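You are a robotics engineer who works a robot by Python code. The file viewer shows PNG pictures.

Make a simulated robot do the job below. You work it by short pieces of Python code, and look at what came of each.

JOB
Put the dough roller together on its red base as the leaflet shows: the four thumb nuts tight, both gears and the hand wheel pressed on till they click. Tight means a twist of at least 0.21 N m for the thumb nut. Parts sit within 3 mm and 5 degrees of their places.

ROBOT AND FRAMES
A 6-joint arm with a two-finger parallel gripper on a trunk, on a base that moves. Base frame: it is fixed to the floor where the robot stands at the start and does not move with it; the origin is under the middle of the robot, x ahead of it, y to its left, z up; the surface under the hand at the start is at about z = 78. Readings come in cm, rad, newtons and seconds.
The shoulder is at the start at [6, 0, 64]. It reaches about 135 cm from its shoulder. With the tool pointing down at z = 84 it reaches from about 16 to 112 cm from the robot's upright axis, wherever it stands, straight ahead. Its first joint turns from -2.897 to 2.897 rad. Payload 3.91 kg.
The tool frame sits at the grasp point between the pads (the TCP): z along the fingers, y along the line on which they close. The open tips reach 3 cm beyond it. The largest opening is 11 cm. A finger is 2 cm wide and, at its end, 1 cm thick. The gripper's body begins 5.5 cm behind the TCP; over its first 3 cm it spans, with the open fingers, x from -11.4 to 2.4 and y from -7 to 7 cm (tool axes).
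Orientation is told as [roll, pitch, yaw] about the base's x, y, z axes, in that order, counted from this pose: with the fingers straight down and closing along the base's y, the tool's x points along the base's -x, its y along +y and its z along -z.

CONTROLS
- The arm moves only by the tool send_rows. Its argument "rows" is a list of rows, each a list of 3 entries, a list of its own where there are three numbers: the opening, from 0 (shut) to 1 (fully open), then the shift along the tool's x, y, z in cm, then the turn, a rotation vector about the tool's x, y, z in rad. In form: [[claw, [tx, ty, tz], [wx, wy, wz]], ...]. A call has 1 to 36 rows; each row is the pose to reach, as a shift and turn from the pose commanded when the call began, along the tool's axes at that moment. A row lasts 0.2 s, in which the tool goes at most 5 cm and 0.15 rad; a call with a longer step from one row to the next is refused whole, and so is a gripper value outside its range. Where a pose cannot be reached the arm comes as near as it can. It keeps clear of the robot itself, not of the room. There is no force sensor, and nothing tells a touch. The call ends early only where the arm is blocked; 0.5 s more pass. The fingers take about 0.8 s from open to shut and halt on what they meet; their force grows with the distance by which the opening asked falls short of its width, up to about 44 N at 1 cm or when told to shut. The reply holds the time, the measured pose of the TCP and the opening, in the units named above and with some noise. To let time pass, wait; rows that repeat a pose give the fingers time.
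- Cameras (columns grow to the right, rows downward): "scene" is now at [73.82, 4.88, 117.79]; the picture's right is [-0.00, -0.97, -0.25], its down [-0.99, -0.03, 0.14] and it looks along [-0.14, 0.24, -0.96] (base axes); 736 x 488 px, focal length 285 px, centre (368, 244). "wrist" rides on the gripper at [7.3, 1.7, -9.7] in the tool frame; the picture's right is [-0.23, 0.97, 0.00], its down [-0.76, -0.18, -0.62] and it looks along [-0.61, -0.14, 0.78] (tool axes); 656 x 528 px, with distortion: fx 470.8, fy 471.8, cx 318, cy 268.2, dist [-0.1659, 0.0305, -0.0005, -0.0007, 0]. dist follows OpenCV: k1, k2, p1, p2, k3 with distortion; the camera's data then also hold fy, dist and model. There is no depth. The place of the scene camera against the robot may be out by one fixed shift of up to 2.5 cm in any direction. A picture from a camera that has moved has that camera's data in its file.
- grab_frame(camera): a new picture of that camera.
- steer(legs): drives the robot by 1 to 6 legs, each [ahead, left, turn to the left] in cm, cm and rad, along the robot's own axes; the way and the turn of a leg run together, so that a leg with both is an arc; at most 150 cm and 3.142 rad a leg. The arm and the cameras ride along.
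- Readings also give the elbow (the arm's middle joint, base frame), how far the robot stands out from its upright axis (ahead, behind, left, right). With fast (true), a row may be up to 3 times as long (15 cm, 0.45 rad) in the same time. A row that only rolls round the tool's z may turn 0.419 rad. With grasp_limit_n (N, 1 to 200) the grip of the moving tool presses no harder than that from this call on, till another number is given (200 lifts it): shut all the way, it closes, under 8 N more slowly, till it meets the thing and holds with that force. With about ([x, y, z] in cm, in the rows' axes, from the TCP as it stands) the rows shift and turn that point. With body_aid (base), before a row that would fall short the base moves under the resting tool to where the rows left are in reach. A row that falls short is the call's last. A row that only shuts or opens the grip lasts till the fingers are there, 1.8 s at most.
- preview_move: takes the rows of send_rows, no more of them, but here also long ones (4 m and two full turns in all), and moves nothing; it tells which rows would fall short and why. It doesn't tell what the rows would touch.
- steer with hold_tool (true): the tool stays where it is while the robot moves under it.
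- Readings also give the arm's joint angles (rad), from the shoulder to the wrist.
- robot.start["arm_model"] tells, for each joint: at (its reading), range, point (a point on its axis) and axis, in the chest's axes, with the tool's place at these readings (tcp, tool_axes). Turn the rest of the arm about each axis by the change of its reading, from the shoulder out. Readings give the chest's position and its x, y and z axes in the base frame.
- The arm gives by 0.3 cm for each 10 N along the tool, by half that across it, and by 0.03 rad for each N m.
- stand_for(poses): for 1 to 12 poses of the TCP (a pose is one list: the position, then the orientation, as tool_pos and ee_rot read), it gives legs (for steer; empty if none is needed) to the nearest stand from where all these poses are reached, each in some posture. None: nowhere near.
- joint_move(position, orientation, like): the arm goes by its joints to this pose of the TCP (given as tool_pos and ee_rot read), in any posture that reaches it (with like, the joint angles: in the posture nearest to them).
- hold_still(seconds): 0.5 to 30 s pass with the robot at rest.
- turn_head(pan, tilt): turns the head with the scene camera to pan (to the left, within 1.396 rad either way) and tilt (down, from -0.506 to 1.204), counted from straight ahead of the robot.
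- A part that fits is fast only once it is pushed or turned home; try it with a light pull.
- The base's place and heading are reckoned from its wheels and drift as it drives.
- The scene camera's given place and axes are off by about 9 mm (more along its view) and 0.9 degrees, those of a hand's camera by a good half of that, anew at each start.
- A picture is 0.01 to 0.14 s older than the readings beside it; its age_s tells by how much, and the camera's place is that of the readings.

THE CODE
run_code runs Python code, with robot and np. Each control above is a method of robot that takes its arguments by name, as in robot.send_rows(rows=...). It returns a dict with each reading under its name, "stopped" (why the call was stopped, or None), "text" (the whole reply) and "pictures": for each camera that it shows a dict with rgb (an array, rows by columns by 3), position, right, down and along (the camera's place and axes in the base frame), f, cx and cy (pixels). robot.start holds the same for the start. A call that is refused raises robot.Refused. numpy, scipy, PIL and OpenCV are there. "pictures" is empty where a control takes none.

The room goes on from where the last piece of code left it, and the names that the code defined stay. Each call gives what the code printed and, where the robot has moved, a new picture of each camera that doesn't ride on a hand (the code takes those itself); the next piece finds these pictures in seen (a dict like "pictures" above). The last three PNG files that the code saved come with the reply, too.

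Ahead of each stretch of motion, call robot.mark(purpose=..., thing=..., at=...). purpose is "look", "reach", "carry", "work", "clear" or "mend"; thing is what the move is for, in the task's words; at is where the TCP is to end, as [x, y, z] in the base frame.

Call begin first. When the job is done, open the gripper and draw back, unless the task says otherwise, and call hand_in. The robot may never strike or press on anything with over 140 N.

Request:
begin()

```text
The code runs in /workdir/runs/start0.
clock: 0.0
tool_pos: [64.55, 1.58, 117.42]
ee_rot: [0.0, 0.001, 0.0]
opening: 10.97
joint angles: [-0.028, 0.012, 0.0, 1.367, 0.0, 1.759, 0.028]
elbow: [11.27, 0.2, 123.27]
robot x, y, heading: [-0.04, -0.42, -0.001]
stands out: [76.8, 30.5, 30.5, 30.5]
chest position: [6.12, 0.01, 63.84]
chest axes: [[1.0, 0.0, -0.003], [0.0, 1.0, -0.0001], [0.003, 0.0001, 1.0]]
head pan, tilt: [0.25, 0.14]
at 0 s; pictures: scene
```

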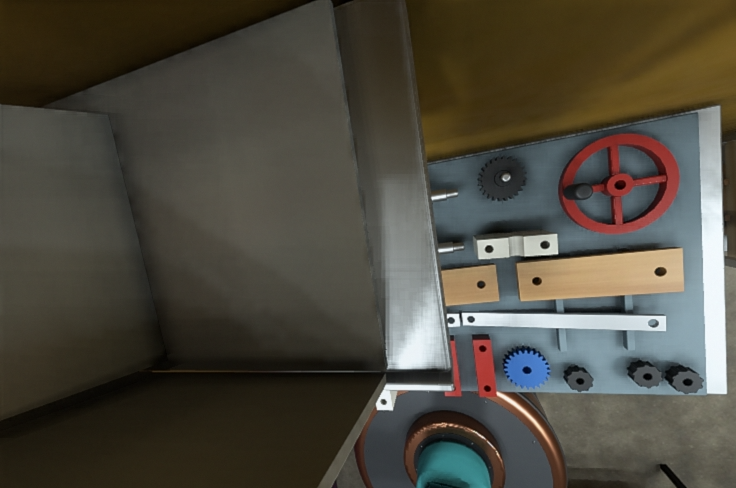

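```python
import numpy as np, cv2
from PIL import Image
def show(d):
    for k,v in d.items():
        if k=='pictures':
            for c,p in v.items():
                print(c,{a:(b if a!='rgb' else b.shape) for a,b in p.items()})
        else: print(k,':',v)
show(robot.start)
w=robot.grab_frame(camera='wrist')
show(w)
Image.fromarray(w['pictures']['wrist']['rgb']).save('w.png')
```

```text
stopped : None
text : clock: 0.0
tool_pos: [64.55, 1.58, 117.42]
ee_rot: [0.0, 0.001, 0.0]
opening: 10.97
joint angles: [-0.028, 0.012, 0.0, 1.367, 0.0, 1.759, 0.028]
elbow: [11.27, 0.2, 123.27]
robot x, y, heading: [-0.04, -0.42, -0.001]
stands out: [76.8, 30.5, 30.5, 30.5]
chest position: [6.12, 0.01, 63.84]
chest axes: [[1.0, 0.0, -0.003], [0.0, 1.0, -0.0001], [0.003, 0.0001, 1.0]]
head pan, tilt: [0.25, 0.14]
clock : 0.0
tool_pos : [64.55, 1.58, 117.42]
ee_rot : [0.0, 0.001, 0.0]
opening : 10.97
joint angles : [-0.028, 0.012, 0.0, 1.367, 0.0, 1.759, 0.028]
elbow : [11.27, 0.2, 123.27]
robot x, y, heading : [-0.04, -0.42, -0.001]
stands out : [76.8, 30.5, 30.5, 30.5]
chest position : [6.12, 0.01, 63.84]
chest axes : [[1.0, 0.0, -0.003], [0.0, 1.0, -0.0001], [0.003, 0.0001, 1.0]]
head pan, tilt : [0.25, 0.14]
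scene {'position': array([ 73.82,   4.88, 117.79]), 'right': array([-1.000e-04, -9.689e-01, -2.474e-01]), 'down': array([-0.9902, -0.0344,  0.1353]), 'along': array([-0.1396,  0.245 , -0.9594]), 'f': 285.0, 'cx': 368.0, 'cy': 244.0, 'age_s': 0.038, 'rgb': (488, 736, 3)}
wrist {'position': array([ 57.19,   3.3 , 127.1 ]), 'right': array([0.2263, 0.9741, 0.001 ]), 'down': array([ 0.762 , -0.1777,  0.6227]), 'along': array([ 0.6067, -0.1402, -0.7825]), 'f': 470.8, 'cx': 318.0, 'cy': 268.2, 'fy': 471.8, 'dist': array([-0.1659,  0.0305, -0.0005, -0.0007,  0.    ]), 'model': 'radial', 'age_s': 0.015, 'rgb': (528, 656, 3)}
arm_model : {'at': [-0.02827, 0.01292, 0.0, 1.36677, -0.00035, 1.75964, 0.02827], 'range': [[-2.86234, 2.86234], [-1.46608, 2.05949], [0.0, 0.0], [0.03491, 2.56563], [-2.86234, 2.86234], [-2.00713, 2.00713], [-3.00197, 3.00197]], 'point': [[-0.15, 0.0, -14.93], [-0.19, 0.0, 0.07], [-0.02, 0.0, 17.85], [5.02, 0.15, 59.3], [21.3, 0.61, 67.22], [57.8, 1.64, 74.39], [57.83, 1.64, 67.39]], 'axis': [[0.003, 0.0001, -1.0], [-0.0283, 0.9996, 0.0], [0.0, 0.0, 0.0], [-0.0283, 0.9996, 0.0], [0.9808, 0.0278, 0.1929], [-0.0283, 0.9996, -0.0003], [0.0052, -0.0002, -1.0]], 'slides': [False, False, False, False, False, False, False], 'tcp': [57.9, 1.64, 53.89], 'tool_axes': [[-1.0, -0.0001, -0.0052], [-0.0001, 1.0, -0.0002], [0.0052, -0.0002, -1.0]]}
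stopped : None
text : taken
taken : 
wrist {'position': array([ 57.19,   3.3 , 127.1 ]), 'right': array([0.2263, 0.9741, 0.001 ]), 'down': array([ 0.762 , -0.1777,  0.6227]), 'along': array([ 0.6067, -0.1402, -0.7825]), 'f': 470.8, 'cx': 318.0, 'cy': 268.2, 'fy': 471.8, 'dist': array([-0.1659,  0.0305, -0.0005, -0.0007,  0.    ]), 'model': 'radial', 'age_s': 0.015, 'rgb': (528, 656, 3)}
at 0 s; pictures: w.png
```

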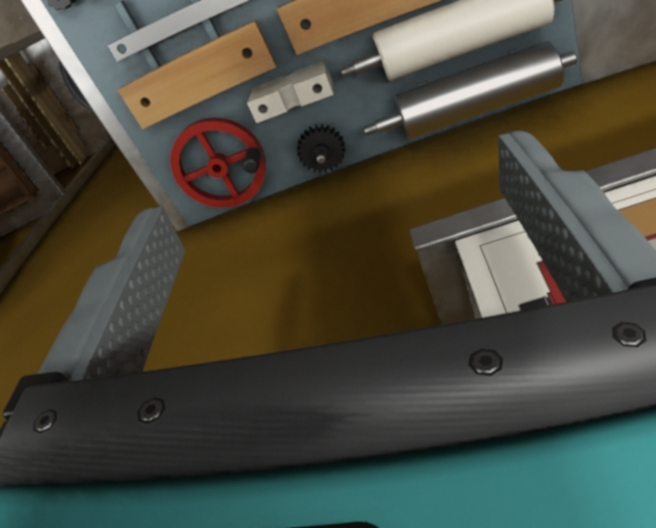

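```python
def save(p,name,scale=2,crop=None,gamma=1.0):
    a=p['rgb'] if isinstance(p,dict) else p
    if crop: a=a[crop[1]:crop[3],crop[0]:crop[2]]
    if gamma!=1: a=(255*(a/255.)**gamma).astype(np.uint8)
    a=cv2.resize(a,None,fx=scale,fy=scale,interpolation=cv2.INTER_CUBIC)
    Image.fromarray(a).save(name)
S0=robot.start['pictures']['scene']; W0=w['pictures']['wrist']
save(S0,'a.png',2,gamma=0.6)
save(W0,'b.png',2,gamma=0.7)
print([m for m in dir(robot) if not m.startswith('_')])
```

```text
['Refused', 'start']
at 0 s; pictures: a.png, b.png
```

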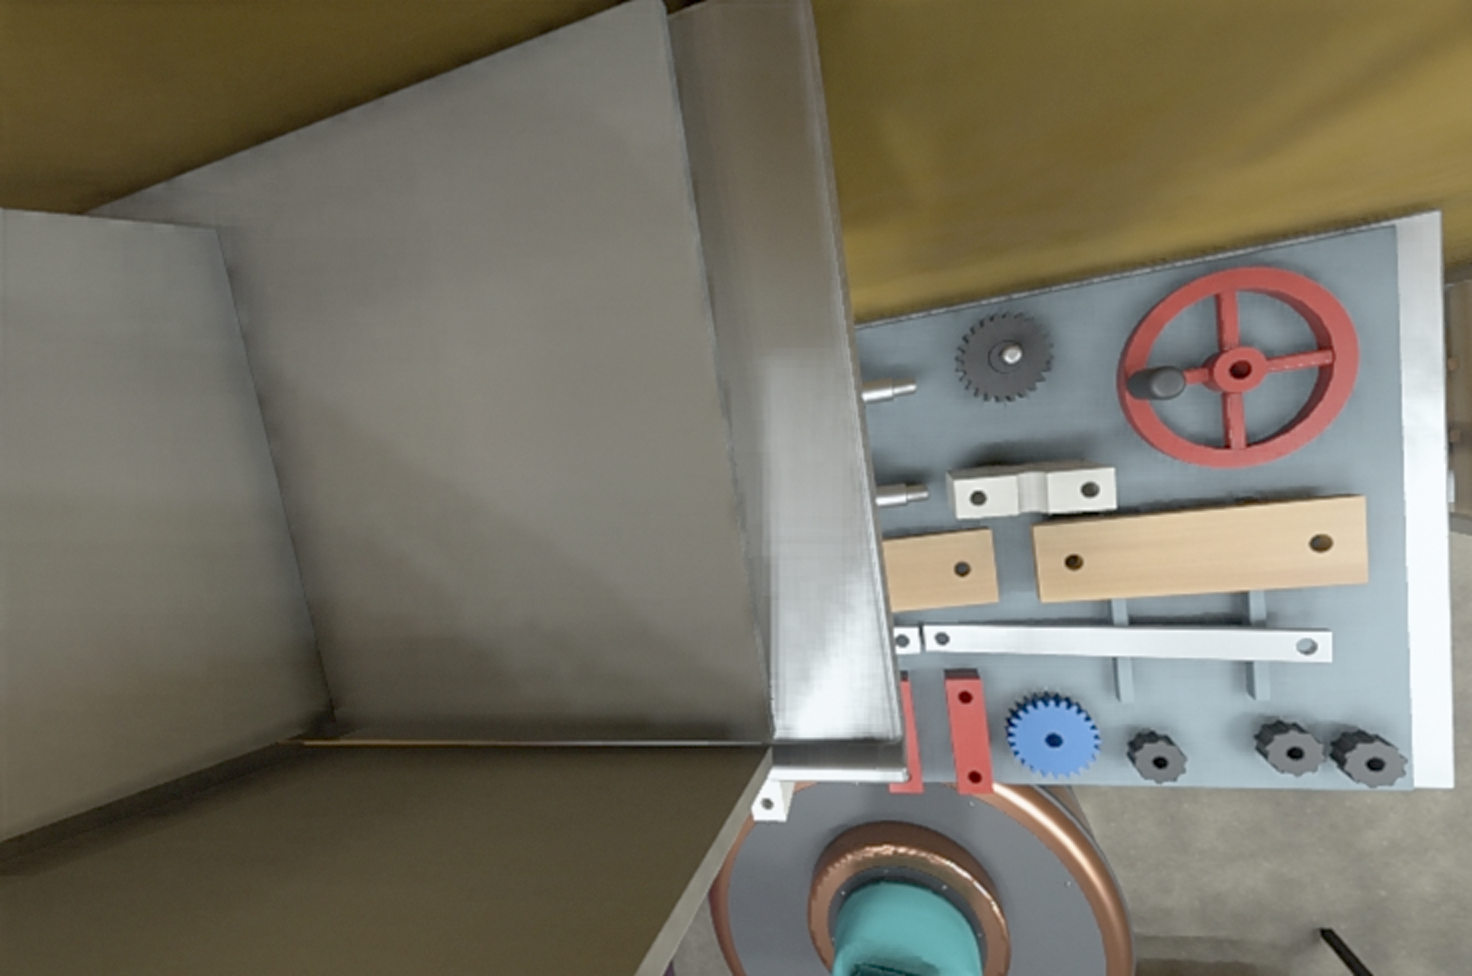

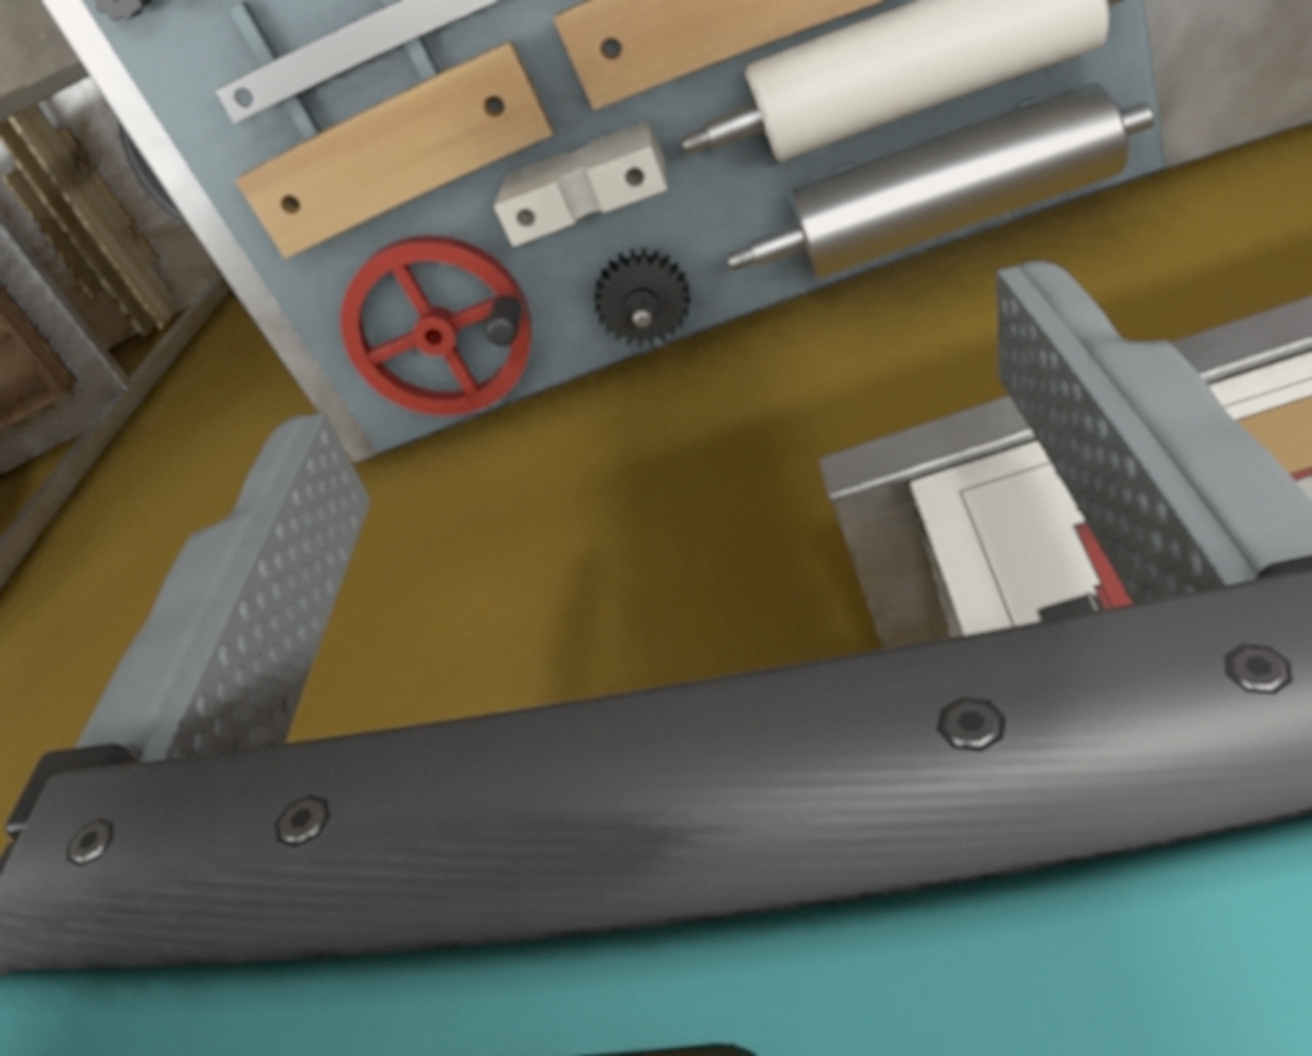

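```python
robot.mark(purpose='look',thing='floor around the robot',at=[64.55,1.58,117.42])
r=robot.turn_head(pan=0.0,tilt=0.8)
show(r)
```

```text
stopped : None
text : clock: 1.3
tool_pos: [64.56, 1.59, 117.4]
ee_rot: [0.0, 0.003, 0.0]
opening: 10.97
joint angles: [-0.028, 0.014, 0.0, 1.367, 0.0, 1.761, 0.028]
elbow: [11.27, 0.2, 123.27]
robot x, y, heading: [-0.04, -0.42, -0.001]
stands out: [75.6, 30.5, 30.5, 30.5]
chest position: [6.12, 0.01, 63.84]
chest axes: [[1.0, 0.0, -0.003], [0.0, 1.0, -0.0001], [0.003, 0.0001, 1.0]]
head pan, tilt: [0.099, 0.539]
cut short: leg 1
clock : 1.3
tool_pos : [64.56, 1.59, 117.4]
ee_rot : [0.0, 0.003, 0.0]
opening : 10.97
joint angles : [-0.028, 0.014, 0.0, 1.367, 0.0, 1.761, 0.028]
elbow : [11.27, 0.2, 123.27]
robot x, y, heading : [-0.04, -0.42, -0.001]
stands out : [75.6, 30.5, 30.5, 30.5]
chest position : [6.12, 0.01, 63.84]
chest axes : [[1.0, 0.0, -0.003], [0.0, 1.0, -0.0001], [0.003, 0.0001, 1.0]]
head pan, tilt : [0.099, 0.539]
cut short : leg 1
at 1 s; pictures: scene
```

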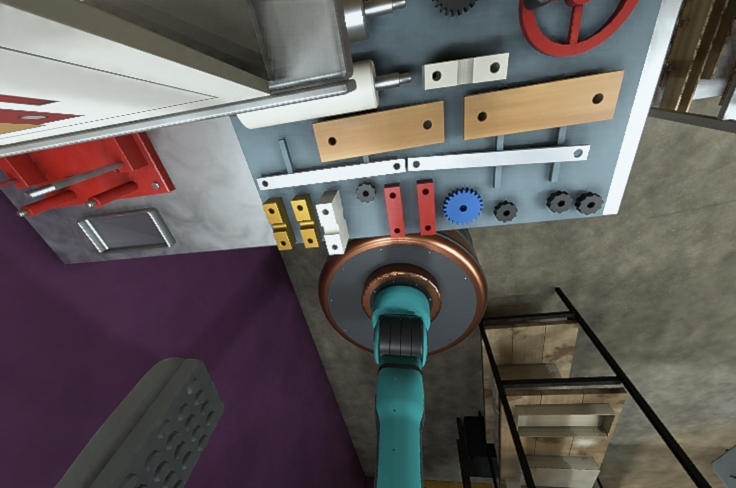

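```python
print(r['text']); print(r['pictures'].keys())
S1=seen['scene']
print({a:b for a,b in S1.items() if a!='rgb'})
save(S1,'a.png',2,gamma=0.8)
w=robot.grab_frame(camera='wrist'); W1=w['pictures']['wrist']
print({a:b for a,b in W1.items() if a!='rgb'})
save(W1,'b.png',1)
def Rcam(p): return np.stack([p['right'],p['down'],p['along']],1)
R0=Rcam(S0);R1=Rcam(S1)
# pivot: p0-R0 o = p1-R1 o
o=np.linalg.lstsq(R1-R0,S1['position']-S0['position'],rcond=1e-2)[0]
print(o,S0['position']-R0@o,S1['position']-R1@o)
```

```text
clock: 1.3
tool_pos: [64.56, 1.59, 117.4]
ee_rot: [0.0, 0.003, 0.0]
opening: 10.97
joint angles: [-0.028, 0.014, 0.0, 1.367, 0.0, 1.761, 0.028]
elbow: [11.27, 0.2, 123.27]
robot x, y, heading: [-0.04, -0.42, -0.001]
stands out: [75.6, 30.5, 30.5, 30.5]
chest position: [6.12, 0.01, 63.84]
chest axes: [[1.0, 0.0, -0.003], [0.0, 1.0, -0.0001], [0.003, 0.0001, 1.0]]
head pan, tilt: [0.099, 0.539]
cut short: leg 1
dict_keys([])
{'position': array([ 68.71,   2.88, 118.19]), 'right': array([-1.000e-04, -9.951e-01, -9.870e-02]), 'down': array([-0.8569, -0.0508,  0.513 ]), 'along': array([-0.5155,  0.0846, -0.8527]), 'f': 285.0, 'cx': 368.0, 'cy': 244.0, 'age_s': 0.04}
{'position': array([ 57.21,   3.3 , 127.09]), 'right': array([2.263e-01, 9.741e-01, 7.000e-04]), 'down': array([ 0.7626, -0.1777,  0.622 ]), 'along': array([ 0.6059, -0.1402, -0.7831]), 'f': 470.8, 'cx': 318.0, 'cy': 268.2, 'fy': 471.8, 'dist': array([-0.1659,  0.0305, -0.0005, -0.0007,  0.    ]), 'model': 'radial', 'age_s': 0.017}
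[ 0.61809256 -2.74851598 12.62346099] [ 72.86071644   2.29157299 130.42573879] [ 72.86225261   2.28749449 130.42501962]
at 1 s; pictures: a.png, b.png
```

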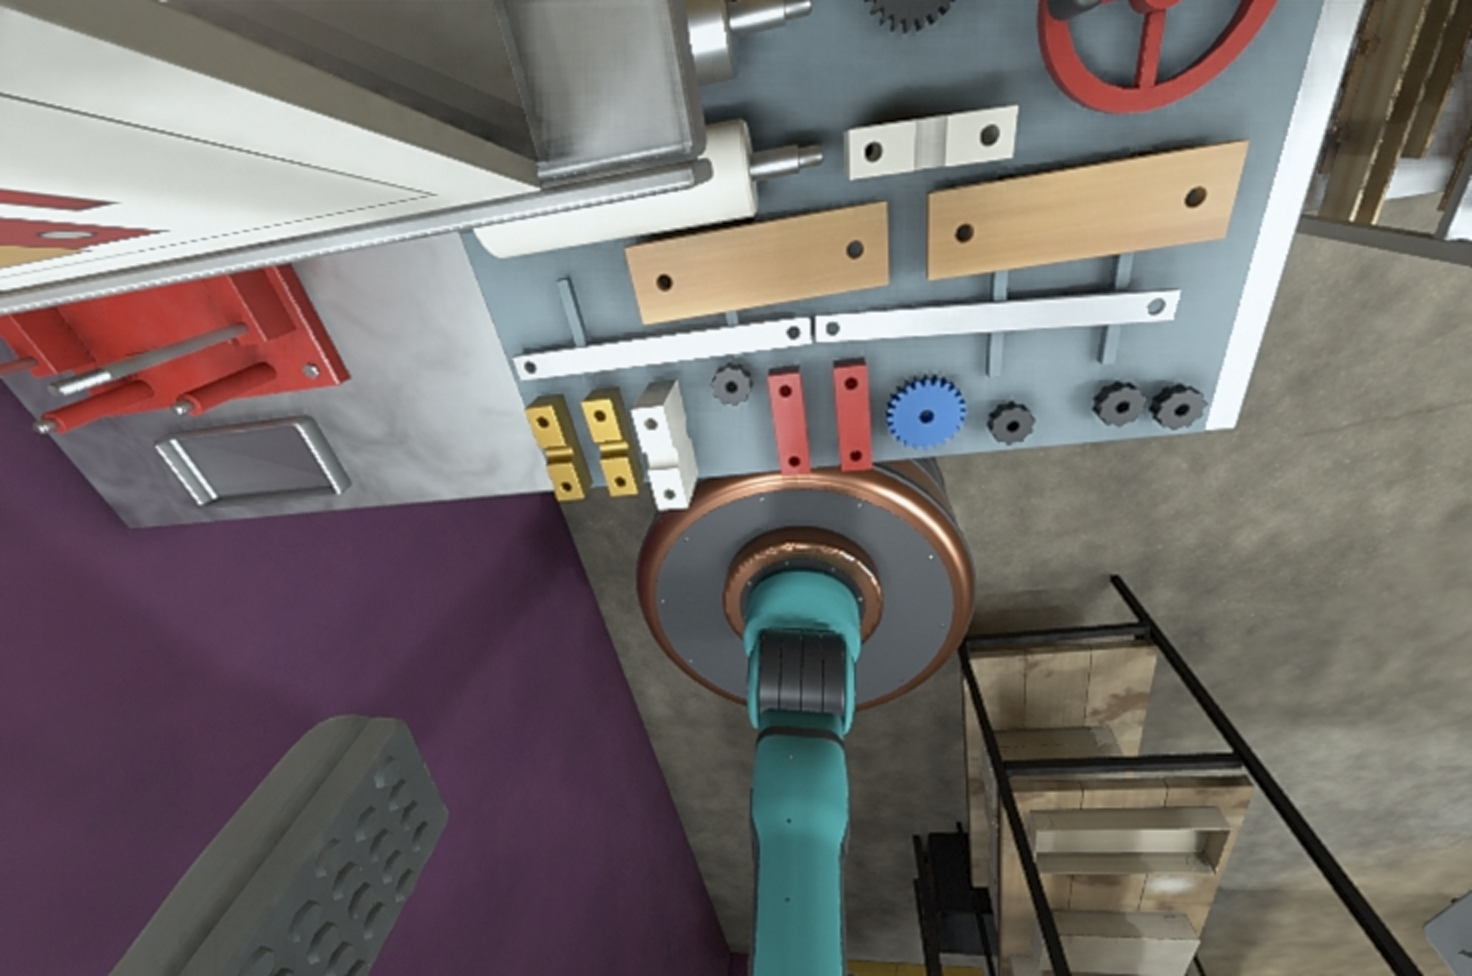

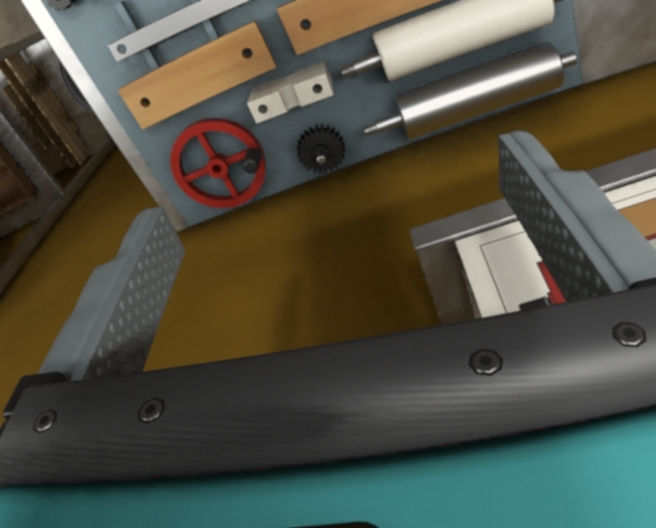

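```python
from scipy.spatial.transform import Rotation as Rot
np.set_printoptions(precision=2,suppress=True,linewidth=150)
def K_of(p): return np.array([[p['f'],0,p['cx']],[0,p.get('fy',p['f']),p['cy']],[0,0,1.]])
def D_of(p): return np.array(p.get('dist',np.zeros(5)),float)
def ray(p,uv):
    n=cv2.undistortPointsIter(np.array([[uv]],float),K_of(p),D_of(p),None,None,(3,50,1e-9))[0,0]
    d=Rcam(p)@np.array([n[0],n[1],1.]); return d/np.linalg.norm(d)
def onz(p,uv,z):
    d=ray(p,uv); return p['position']+d*(z-p['position'][2])/d[2]
def proj(p,P):
    P=np.atleast_2d(np.array(P,float)); c=(P-p['position'])@Rcam(p)
    return cv2.projectPoints(c,np.zeros(3),np.zeros(3),K_of(p),D_of(p))[0][:,0]
def tri(obs):
    A=np.zeros((3,3));b=np.zeros(3)
    for p,uv in obs:
        d=ray(p,uv);M=np.eye(3)-np.outer(d,d);A+=M;b+=M@p['position']
    X=np.linalg.solve(A,b)
    return X,[proj(p,X)[0]-uv for p,uv in obs]
print('lip end',tri([(S0,(453,387)),(S1,(353,84)),(W0,(415,248))]))
print('lip end',tri([(S0,(453,387)),(S1,(353,84))]))
print('leaflet corner',tri([(S1,(268,93)),(W0,(456,240))]))
print('wood hole',tri([(S0,(660.5,271.5)),(S1,(598,98.5)),(W0,(145,102))]))
print('wood hole',tri([(S0,(537,281)),(S1,(482,116)),(W0,(247,52.5))]))
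print('wheel hub',tri([(S0,(620,184.5)),(W0,(217,168.5))]))
for n,uv in dict(tabFR=(617,214),tabFL=(64,263),matFL=(277,246),baseFR=(173,191),tray=(125,230),y1=(277,222),y2=(303,222),wh=(332,222),blue=(463,208),nut=(589,203)).items(): print(n,onz(S1,uv,78))
print(onz(S0,(720,106),78),onz(W0,(584,80),78))
print('floor', onz(S1,(280,255),0),onz(S1,(365,478),0),onz(S1,(557,289),0),onz(S1,(482,320),0))
```

```text
lip end (array([ 69.02,   4.34, 111.11]), [array([ 4.26, 15.41]), array([-20.82, -28.86]), array([-9.07, -6.83])])
lip end (array([ 68.41,   4.25, 109.52]), [array([ 3.67, -0.86]), array([-3.91,  1.49])])
leaflet corner (array([ 68.46,   5.86, 112.12]), [array([-21.12,  -5.26]), array([-9.79, -2.48])])
wood hole (array([ 67.04, -15.58,  85.41]), [array([1.27, 4.58]), array([-4.1 , -5.55]), array([-3.83,  1.02])])
wood hole (array([65.3 , -5.28, 84.86]), [array([0.24, 3.71]), array([-3.74, -5.04]), array([-4.83,  0.5 ])])
wheel hub (array([ 75.57, -11.48,  84.65]), [array([-3.11,  0.95]), array([-1.73,  1.59])])
tabFR [ 51.49 -28.67  78.  ]
tabFL [36.45 67.27 78.  ]
matFL [43.08 22.64 78.  ]
baseFR [52.46 38.25 78.  ]
tray [44.74 50.25 78.  ]
y1 [47.73 21.85 78.  ]
y2 [47.95 17.46 78.  ]
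wh [48.18 12.67 78.  ]
blue [51.49 -7.3  78.  ]
nut [ 52.99 -24.36  78.  ]
[ 83.98 -23.08  78.  ] [76.51 28.44 78.  ]
floor [-12.09  60.31   0.  ] [-266.     17.53   -0.  ] [-23.18 -79.47   0.  ] [-47.71 -48.28   0.  ]
at 1 s; pictures: none, as the robot has not moved
```

```python
from scipy.spatial.transform import Slerp
RREF=np.diag([-1.,1,-1])
def E(r,p,y): return Rot.from_euler('xyz',[r,p,y]).as_matrix()@RREF
def toE(R): return Rot.from_matrix(R@RREF).as_euler('xyz')
class St: pass
C=St(); C.p=np.array([64.55,1.58,117.42]); C.R=E(0,0.001,0); C.g=1.0; C.last=r
LOG=[]
def ang(Ra,Rb): return np.linalg.norm(Rot.from_matrix(Ra.T@Rb).as_rotvec())
def plan(wps,v=4.2,w=0.13,blend=4.0,acc=0.35,p0=None,R0=None,g0=None):
    """wps: list of (pos,R,grip[,speedfactor]); returns list of (pos,R,grip) per row, corners rounded"""
    P=[np.array(C.p if p0 is None else p0,float)];Rs=[C.R if R0 is None else R0];G=[C.g if g0 is None else g0];F=[1]
    for q in wps:
        P.append(P[-1] if q[0] is None else np.array(q[0],float));Rs.append(Rs[-1] if q[1] is None else q[1]);G.append(G[-1] if len(q)<3 or q[2] is None else q[2]);F.append(q[3] if len(q)>3 else 1)
    n=len(P)-1
    L=[max(np.linalg.norm(P[i+1]-P[i])/v,ang(Rs[i],Rs[i+1])/w,1e-3) for i in range(n)]
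    U=np.concatenate([[0],np.cumsum(L)])
    def lin(u):
        i=min(max(np.searchsorted(U,u,side='right')-1,0),n-1);t=min(max((u-U[i])/L[i],0),1)
        return P[i]+(P[i+1]-P[i])*t, Rs[i]@Rot.from_rotvec(t*Rot.from_matrix(Rs[i].T@Rs[i+1]).as_rotvec()).as_matrix(), G[i]+(G[i+1]-G[i])*t,F[i+1]
    def mix(a,b,t): return a[0]+(b[0]-a[0])*t, a[1]@Rot.from_rotvec(t*Rot.from_matrix(a[1].T@b[1]).as_rotvec()).as_matrix(), a[2]+(b[2]-a[2])*t
    B=[0]+[min(blend/v,0.5*L[i-1],0.5*L[i]) for i in range(1,n)]+[0]
    def at(u):
        for i in range(1,n):
            if B[i]>1e-6 and abs(u-U[i])<B[i]:
                t=(u-U[i]+B[i])/(2*B[i]);a=lin(U[i]-B[i]);m=lin(U[i]);b=lin(U[i]+B[i])
                return mix(mix(a,m,t),mix(m,b,t),t)
        return lin(u)[:3]
    us=np.linspace(0,U[-1],400);du=us[1]-us[0]
    sp=np.array([lin(u)[3] for u in us],float);sp[0]=min(sp[0],0.1);sp[-1]=min(sp[-1],0.08)
    for i in range(1,400): sp[i]=min(sp[i],np.sqrt(sp[i-1]**2+2*acc*du))
    for i in range(398,-1,-1): sp[i]=min(sp[i],np.sqrt(sp[i+1]**2+2*acc*du))
    T=np.concatenate([[0],np.cumsum(2*du/(sp[1:]+sp[:-1]))]);N=max(1,int(np.ceil(T[-1])))
    return [at(np.interp(T[-1]*k/N,T,us)) for k in range(1,N+1)]
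def torows(seq,p0=None,R0=None):
    p0=C.p if p0 is None else p0;R0=C.R if R0 is None else R0
    return [[float(np.clip(g,0,1)),[float(x) for x in R0.T@(p-p0)],[float(x) for x in Rot.from_matrix(R0.T@R).as_rotvec()]] for p,R,g in seq]
def brief(r):
    ex=[l for l in r['text'].split('\n') if not l.startswith(('clock','tool_pos','ee_rot','opening','joint angles','elbow','robot x','stands out','chest','head pan'))]
    print('t',r.get('clock'),'pos',r.get('tool_pos'),'rot',r.get('ee_rot'),'open',r.get('opening'),'q',r.get('joint angles'),'stop',r['stopped'],ex)
    if r.get('tool_pos'): print('   meas-cmd',np.array(r['tool_pos'])-C.p,np.round(Rot.from_matrix(E(*r['ee_rot'])@C.R.T).as_rotvec(),3).tolist())
def run(seq,quiet=False,**kw):
    for k in range(0,len(seq),36):
        s=seq[k:k+36]
        r=robot.send_rows(rows=torows(s),**kw)
        C.p,C.R,C.g=np.array(s[-1][0],float),s[-1][1],s[-1][2];C.last=r;LOG.append({a:b for a,b in r.items() if a!='pictures'})
        if not quiet or r['stopped']: brief(r)
        if r['stopped'] or 'short' in r['text']: print('!!!',r['text']);return r
    return r
def prev(seq):
    s=seq if len(seq)<=36 else [seq[int(i)] for i in np.linspace(0,len(seq)-1,36)]
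    print(len(seq),'rows:',robot.preview_move(rows=torows(s))['text'])
def grab(c): return robot.grab_frame(camera=c)['pictures'][c]
seq=plan([([57,3,118],E(0,-0.15,0.02)),([44,18,123],E(0,-1.05,0.15))])
prev(seq)
```

```text
12 rows: every row is in reach
at 1 s; pictures: scene
```

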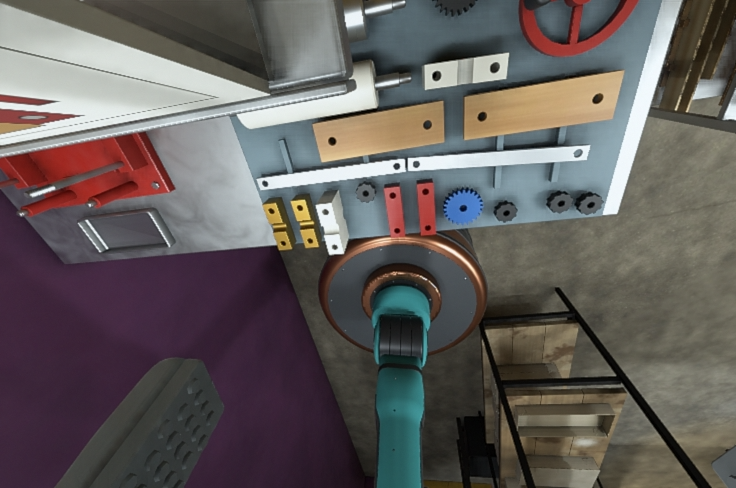

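```python
robot.mark(purpose='look',thing='leaflet',at=[44,18,123])
r=run(seq)
print(r['text'])
S2=grab('scene');W2=grab('wrist')
print({a:b for a,b in S2.items() if a!='rgb'})
save(W2,'b.png',2)
```

```text
t 4.3 pos [43.98, 17.94, 123.07] rot [0.003, -1.047, 0.147] open 10.97 q [-0.644, -0.548, 0.0, 1.901, -0.56, 0.88, 0.644] stop None ["joints allow a turn about the tool's z of: [2.269, -3.665]"]
   meas-cmd [-0.02 -0.06  0.07] [0.001, 0.003, -0.0]
clock: 4.3
tool_pos: [43.98, 17.94, 123.07]
ee_rot: [0.003, -1.047, 0.147]
opening: 10.97
joint angles: [-0.644, -0.548, 0.0, 1.901, -0.56, 0.88, 0.644]
elbow: [-15.47, -16.38, 116.82]
joints allow a turn about the tool's z of: [2.269, -3.665]
robot x, y, heading: [-0.04, -0.42, -0.001]
stands out: [48.0, 30.5, 30.5, 30.5]
chest position: [5.98, -0.02, 63.94]
chest axes: [[1.0, 0.0, -0.0006], [0.0, 1.0, 0.0003], [0.0006, -0.0003, 1.0]]
head pan, tilt: [0.099, 0.539]
{'position': array([ 45.15,  19.35, 126.97]), 'right': array([ 0.23, -0.97, -0.05]), 'down': array([-0.85, -0.18, -0.49]), 'along': array([ 0.46,  0.16, -0.87]), 'f': 285.0, 'cx': 368.0, 'cy': 244.0, 'age_s': 0.027}
at 4 s; pictures: scene, b.png
```

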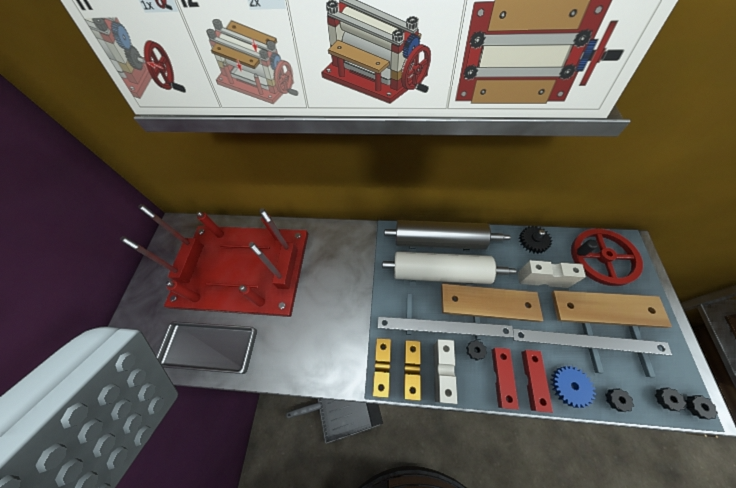

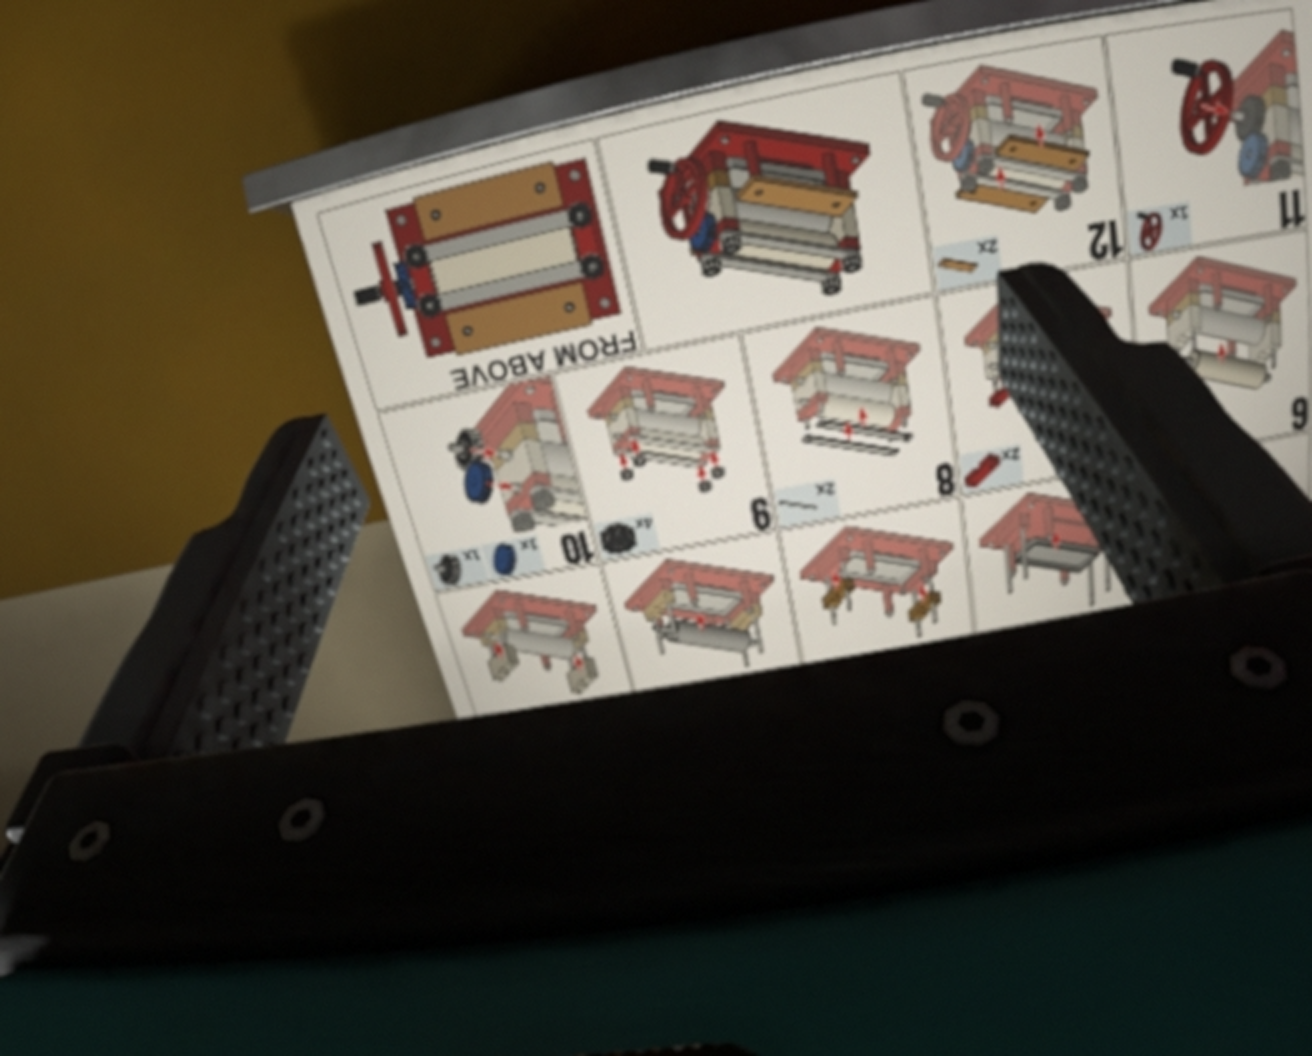

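```python
def intool(p,r):
    R=E(*r['ee_rot']);return R.T@(p['position']-np.array(r['tool_pos'])),R.T@Rcam(p)
r1={'ee_rot':[0,0.003,0],'tool_pos':[64.56,1.59,117.4]}
print(*intool(S1,r1),sep='\n');print(*intool(S2,r),sep='\n')
r2=r
r=robot.turn_head(pan=0.0,tilt=-0.2)
print(r['text'])
S3=grab('scene');r3=r
print(*intool(S3,r),sep='\n')
save(S3,'a.png',2)
```

```text
[-4.15  1.29 -0.8 ]
[[-0.    0.86  0.51]
 [-1.   -0.05  0.08]
 [ 0.1  -0.51  0.85]]
[-4.06  1.23 -0.77]
[[-0.    0.86  0.51]
 [-0.99 -0.05  0.09]
 [ 0.1  -0.51  0.85]]
clock: 5.8
tool_pos: [43.99, 17.94, 123.07]
ee_rot: [0.003, -1.047, 0.147]
opening: 10.97
joint angles: [-0.644, -0.548, 0.0, 1.901, -0.559, 0.88, 0.642]
elbow: [-15.4, -16.08, 117.18]
robot x, y, heading: [-0.04, -0.42, -0.001]
stands out: [48.0, 30.5, 30.5, 30.5]
chest position: [5.97, -0.02, 63.94]
chest axes: [[1.0, 0.0, -0.0006], [0.0, 1.0, 0.0004], [0.0006, -0.0004, 1.0]]
head pan, tilt: [0.0, -0.201]
[-13.47   0.01  -0.93]
[[-0.    0.98 -0.2 ]
 [-1.   -0.    0.  ]
 [ 0.    0.2   0.98]]
at 6 s; pictures: scene, a.png
```

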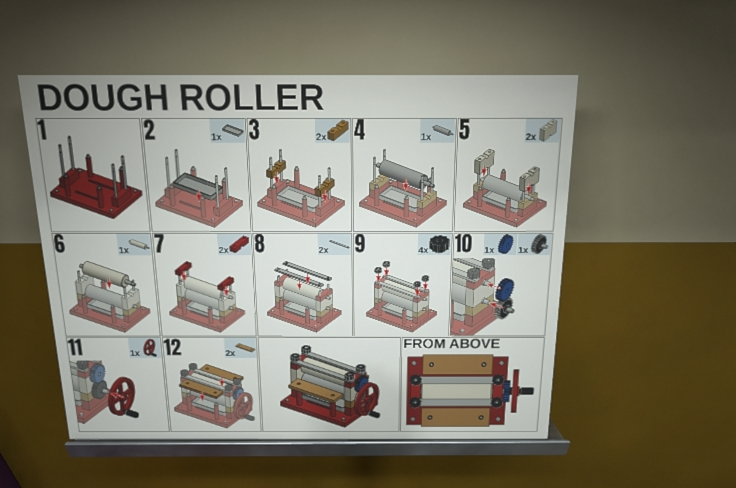

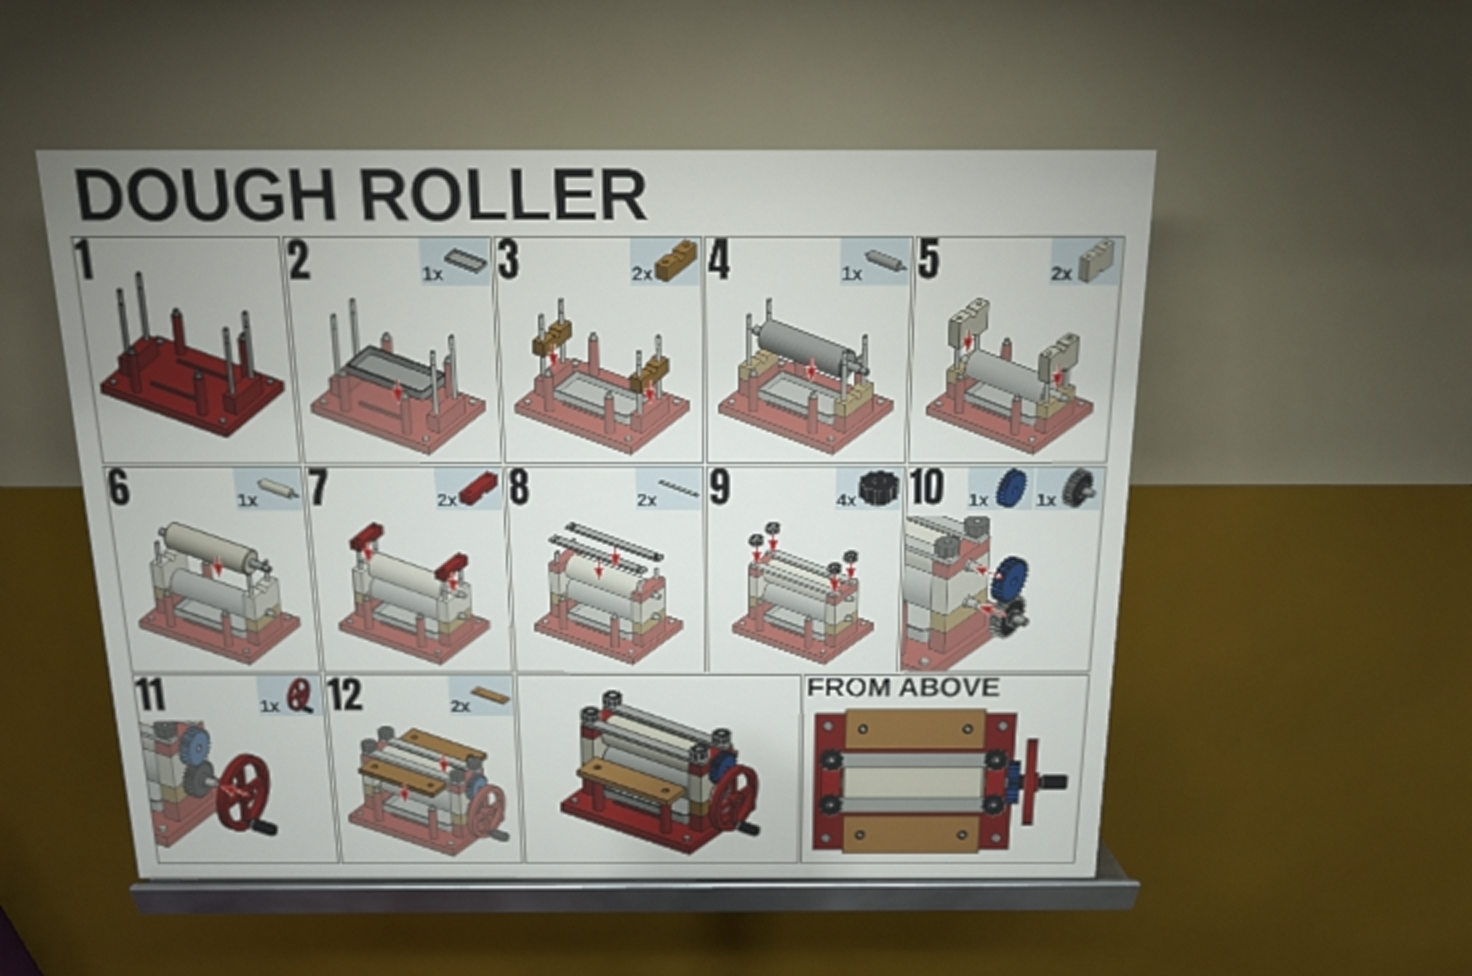

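```python
def avg(c,n=6):
    ps=[grab(c) for i in range(n)];p=dict(ps[-1]);p['rgb']=np.mean([q['rgb'] for q in ps],0).round().astype(np.uint8)
    for k in ('position','right','down','along'): p[k]=np.mean([q[k] for q in ps],0)
    return p
S3=avg('scene');W3=avg('wrist')
save(S3,'a.png',5,(30,110,360,235),0.8)
save(S3,'b.png',5,(250,110,570,340),0.8)
save(S3,'c.png',5,(45,228,360,435),0.8)
```

```text
at 6 s; pictures: a.png, b.png, c.png
```

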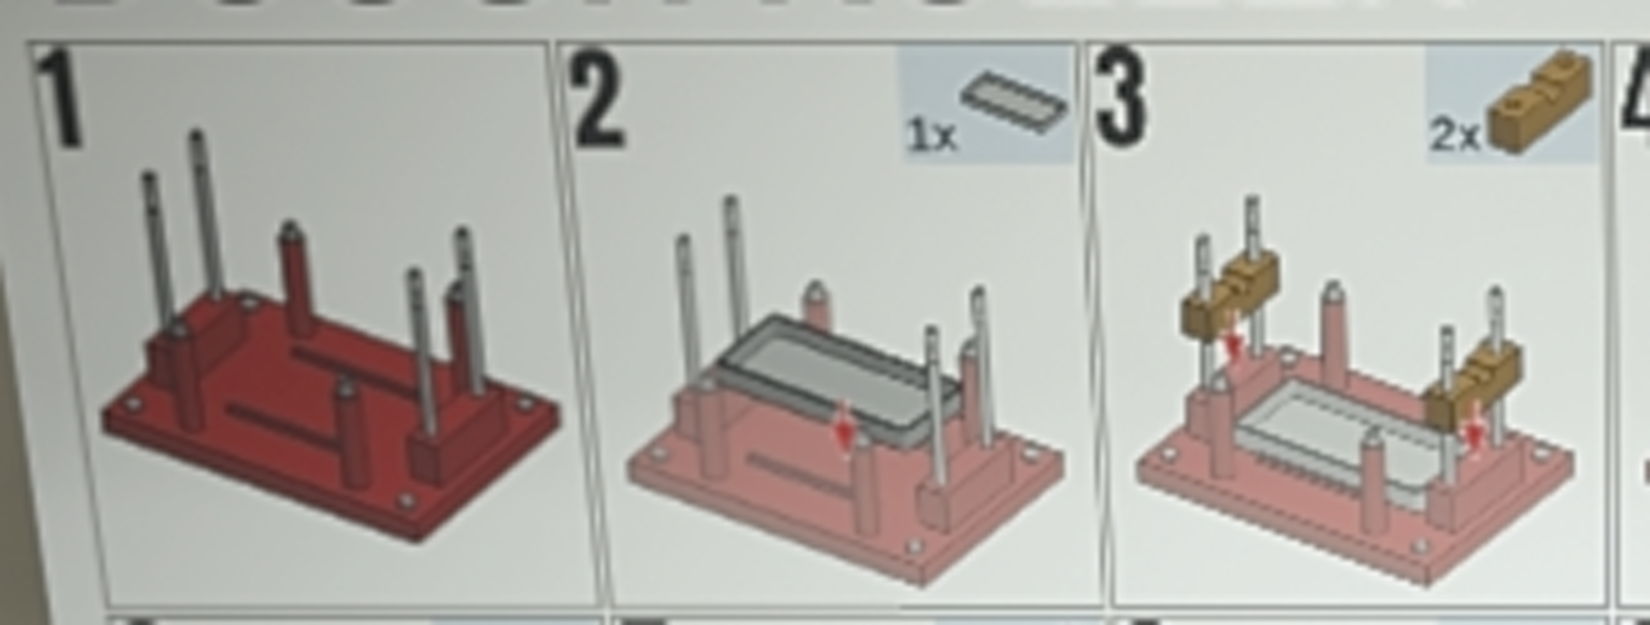

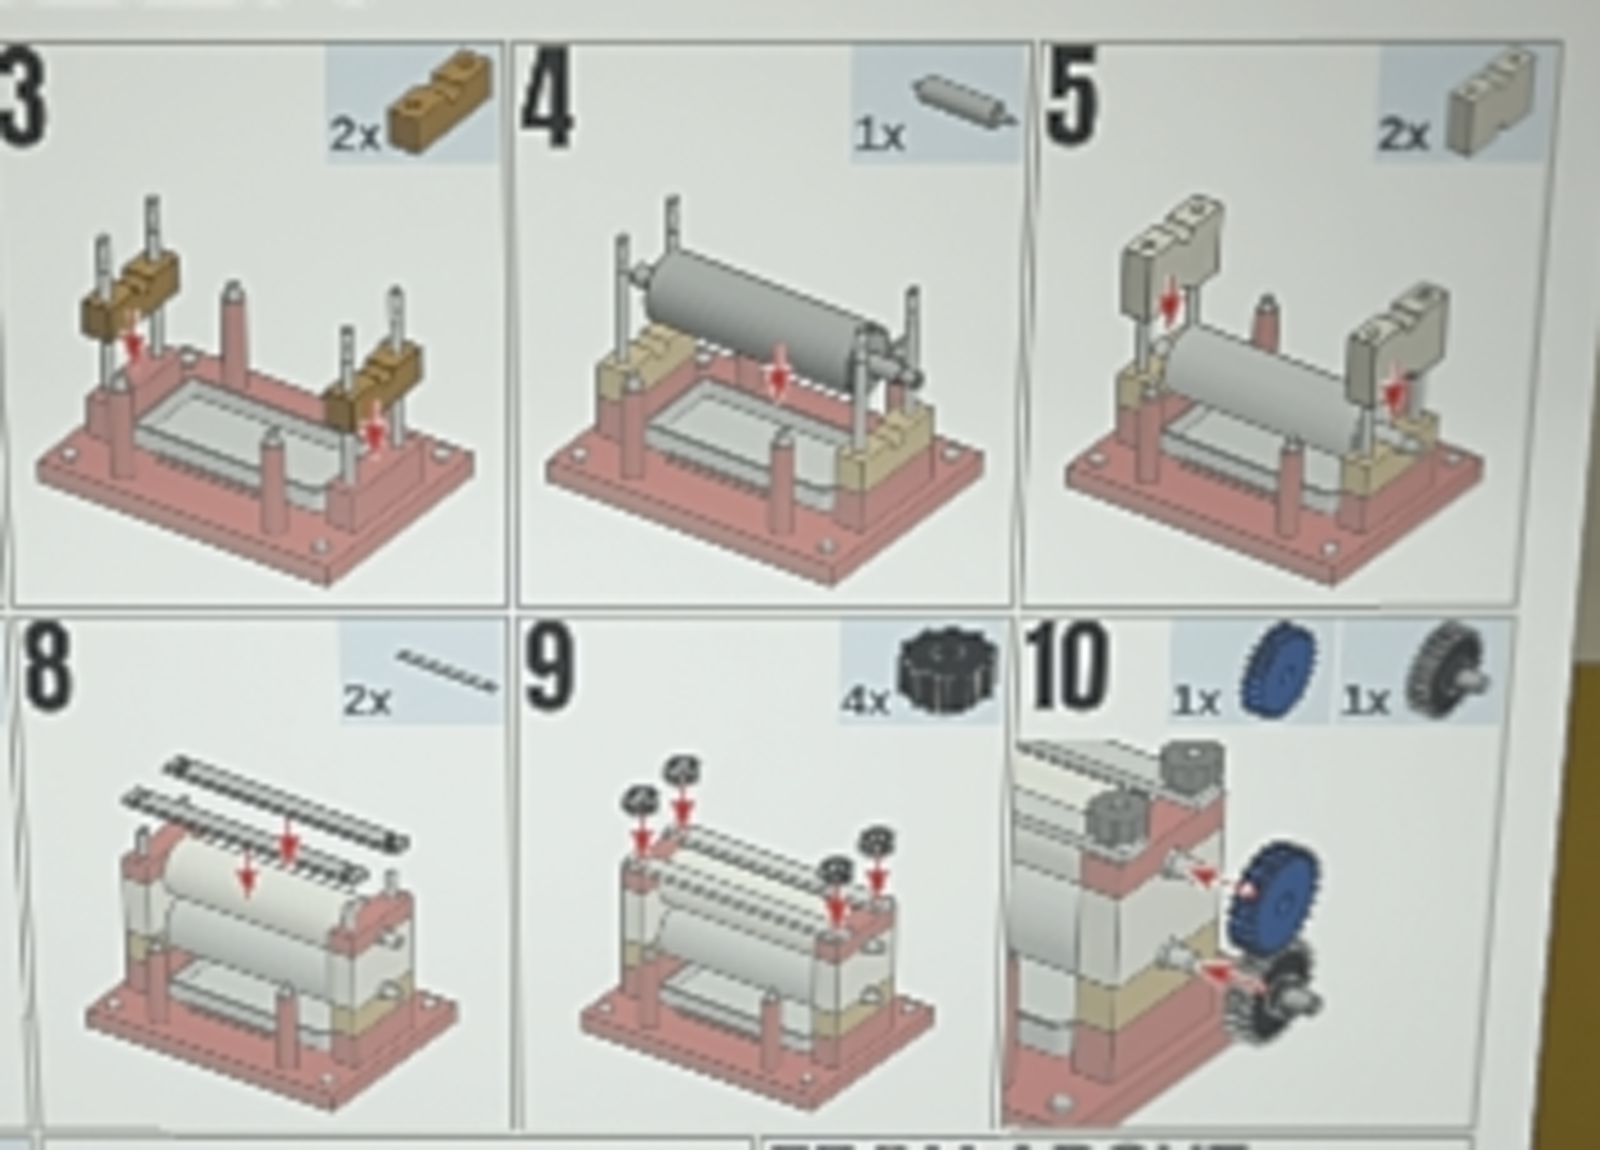

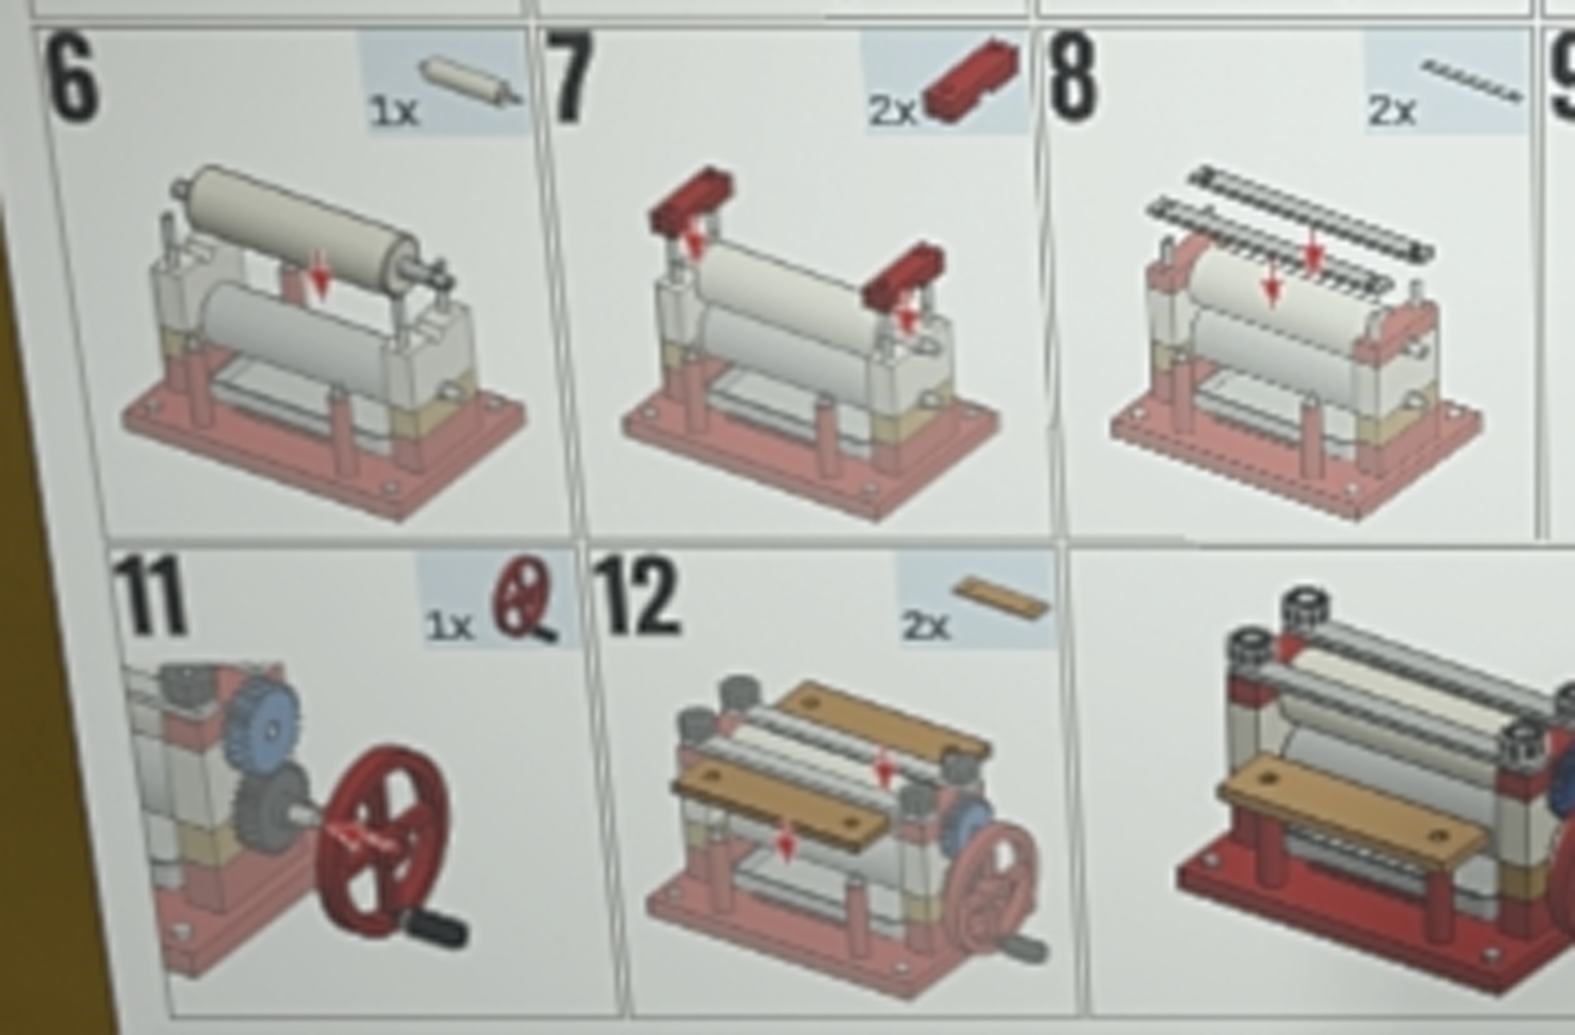

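```python
save(S3,'a.png',5,(255,330,555,440),0.8)
a=np.ascontiguousarray(W3['rgb'][::-1,::-1])
save(a,'b.png',4,(0,270,340,528),0.8)
save(a,'c.png',4,(170,165,520,470),0.8)
```

```text
at 6 s; pictures: a.png, b.png, c.png
```

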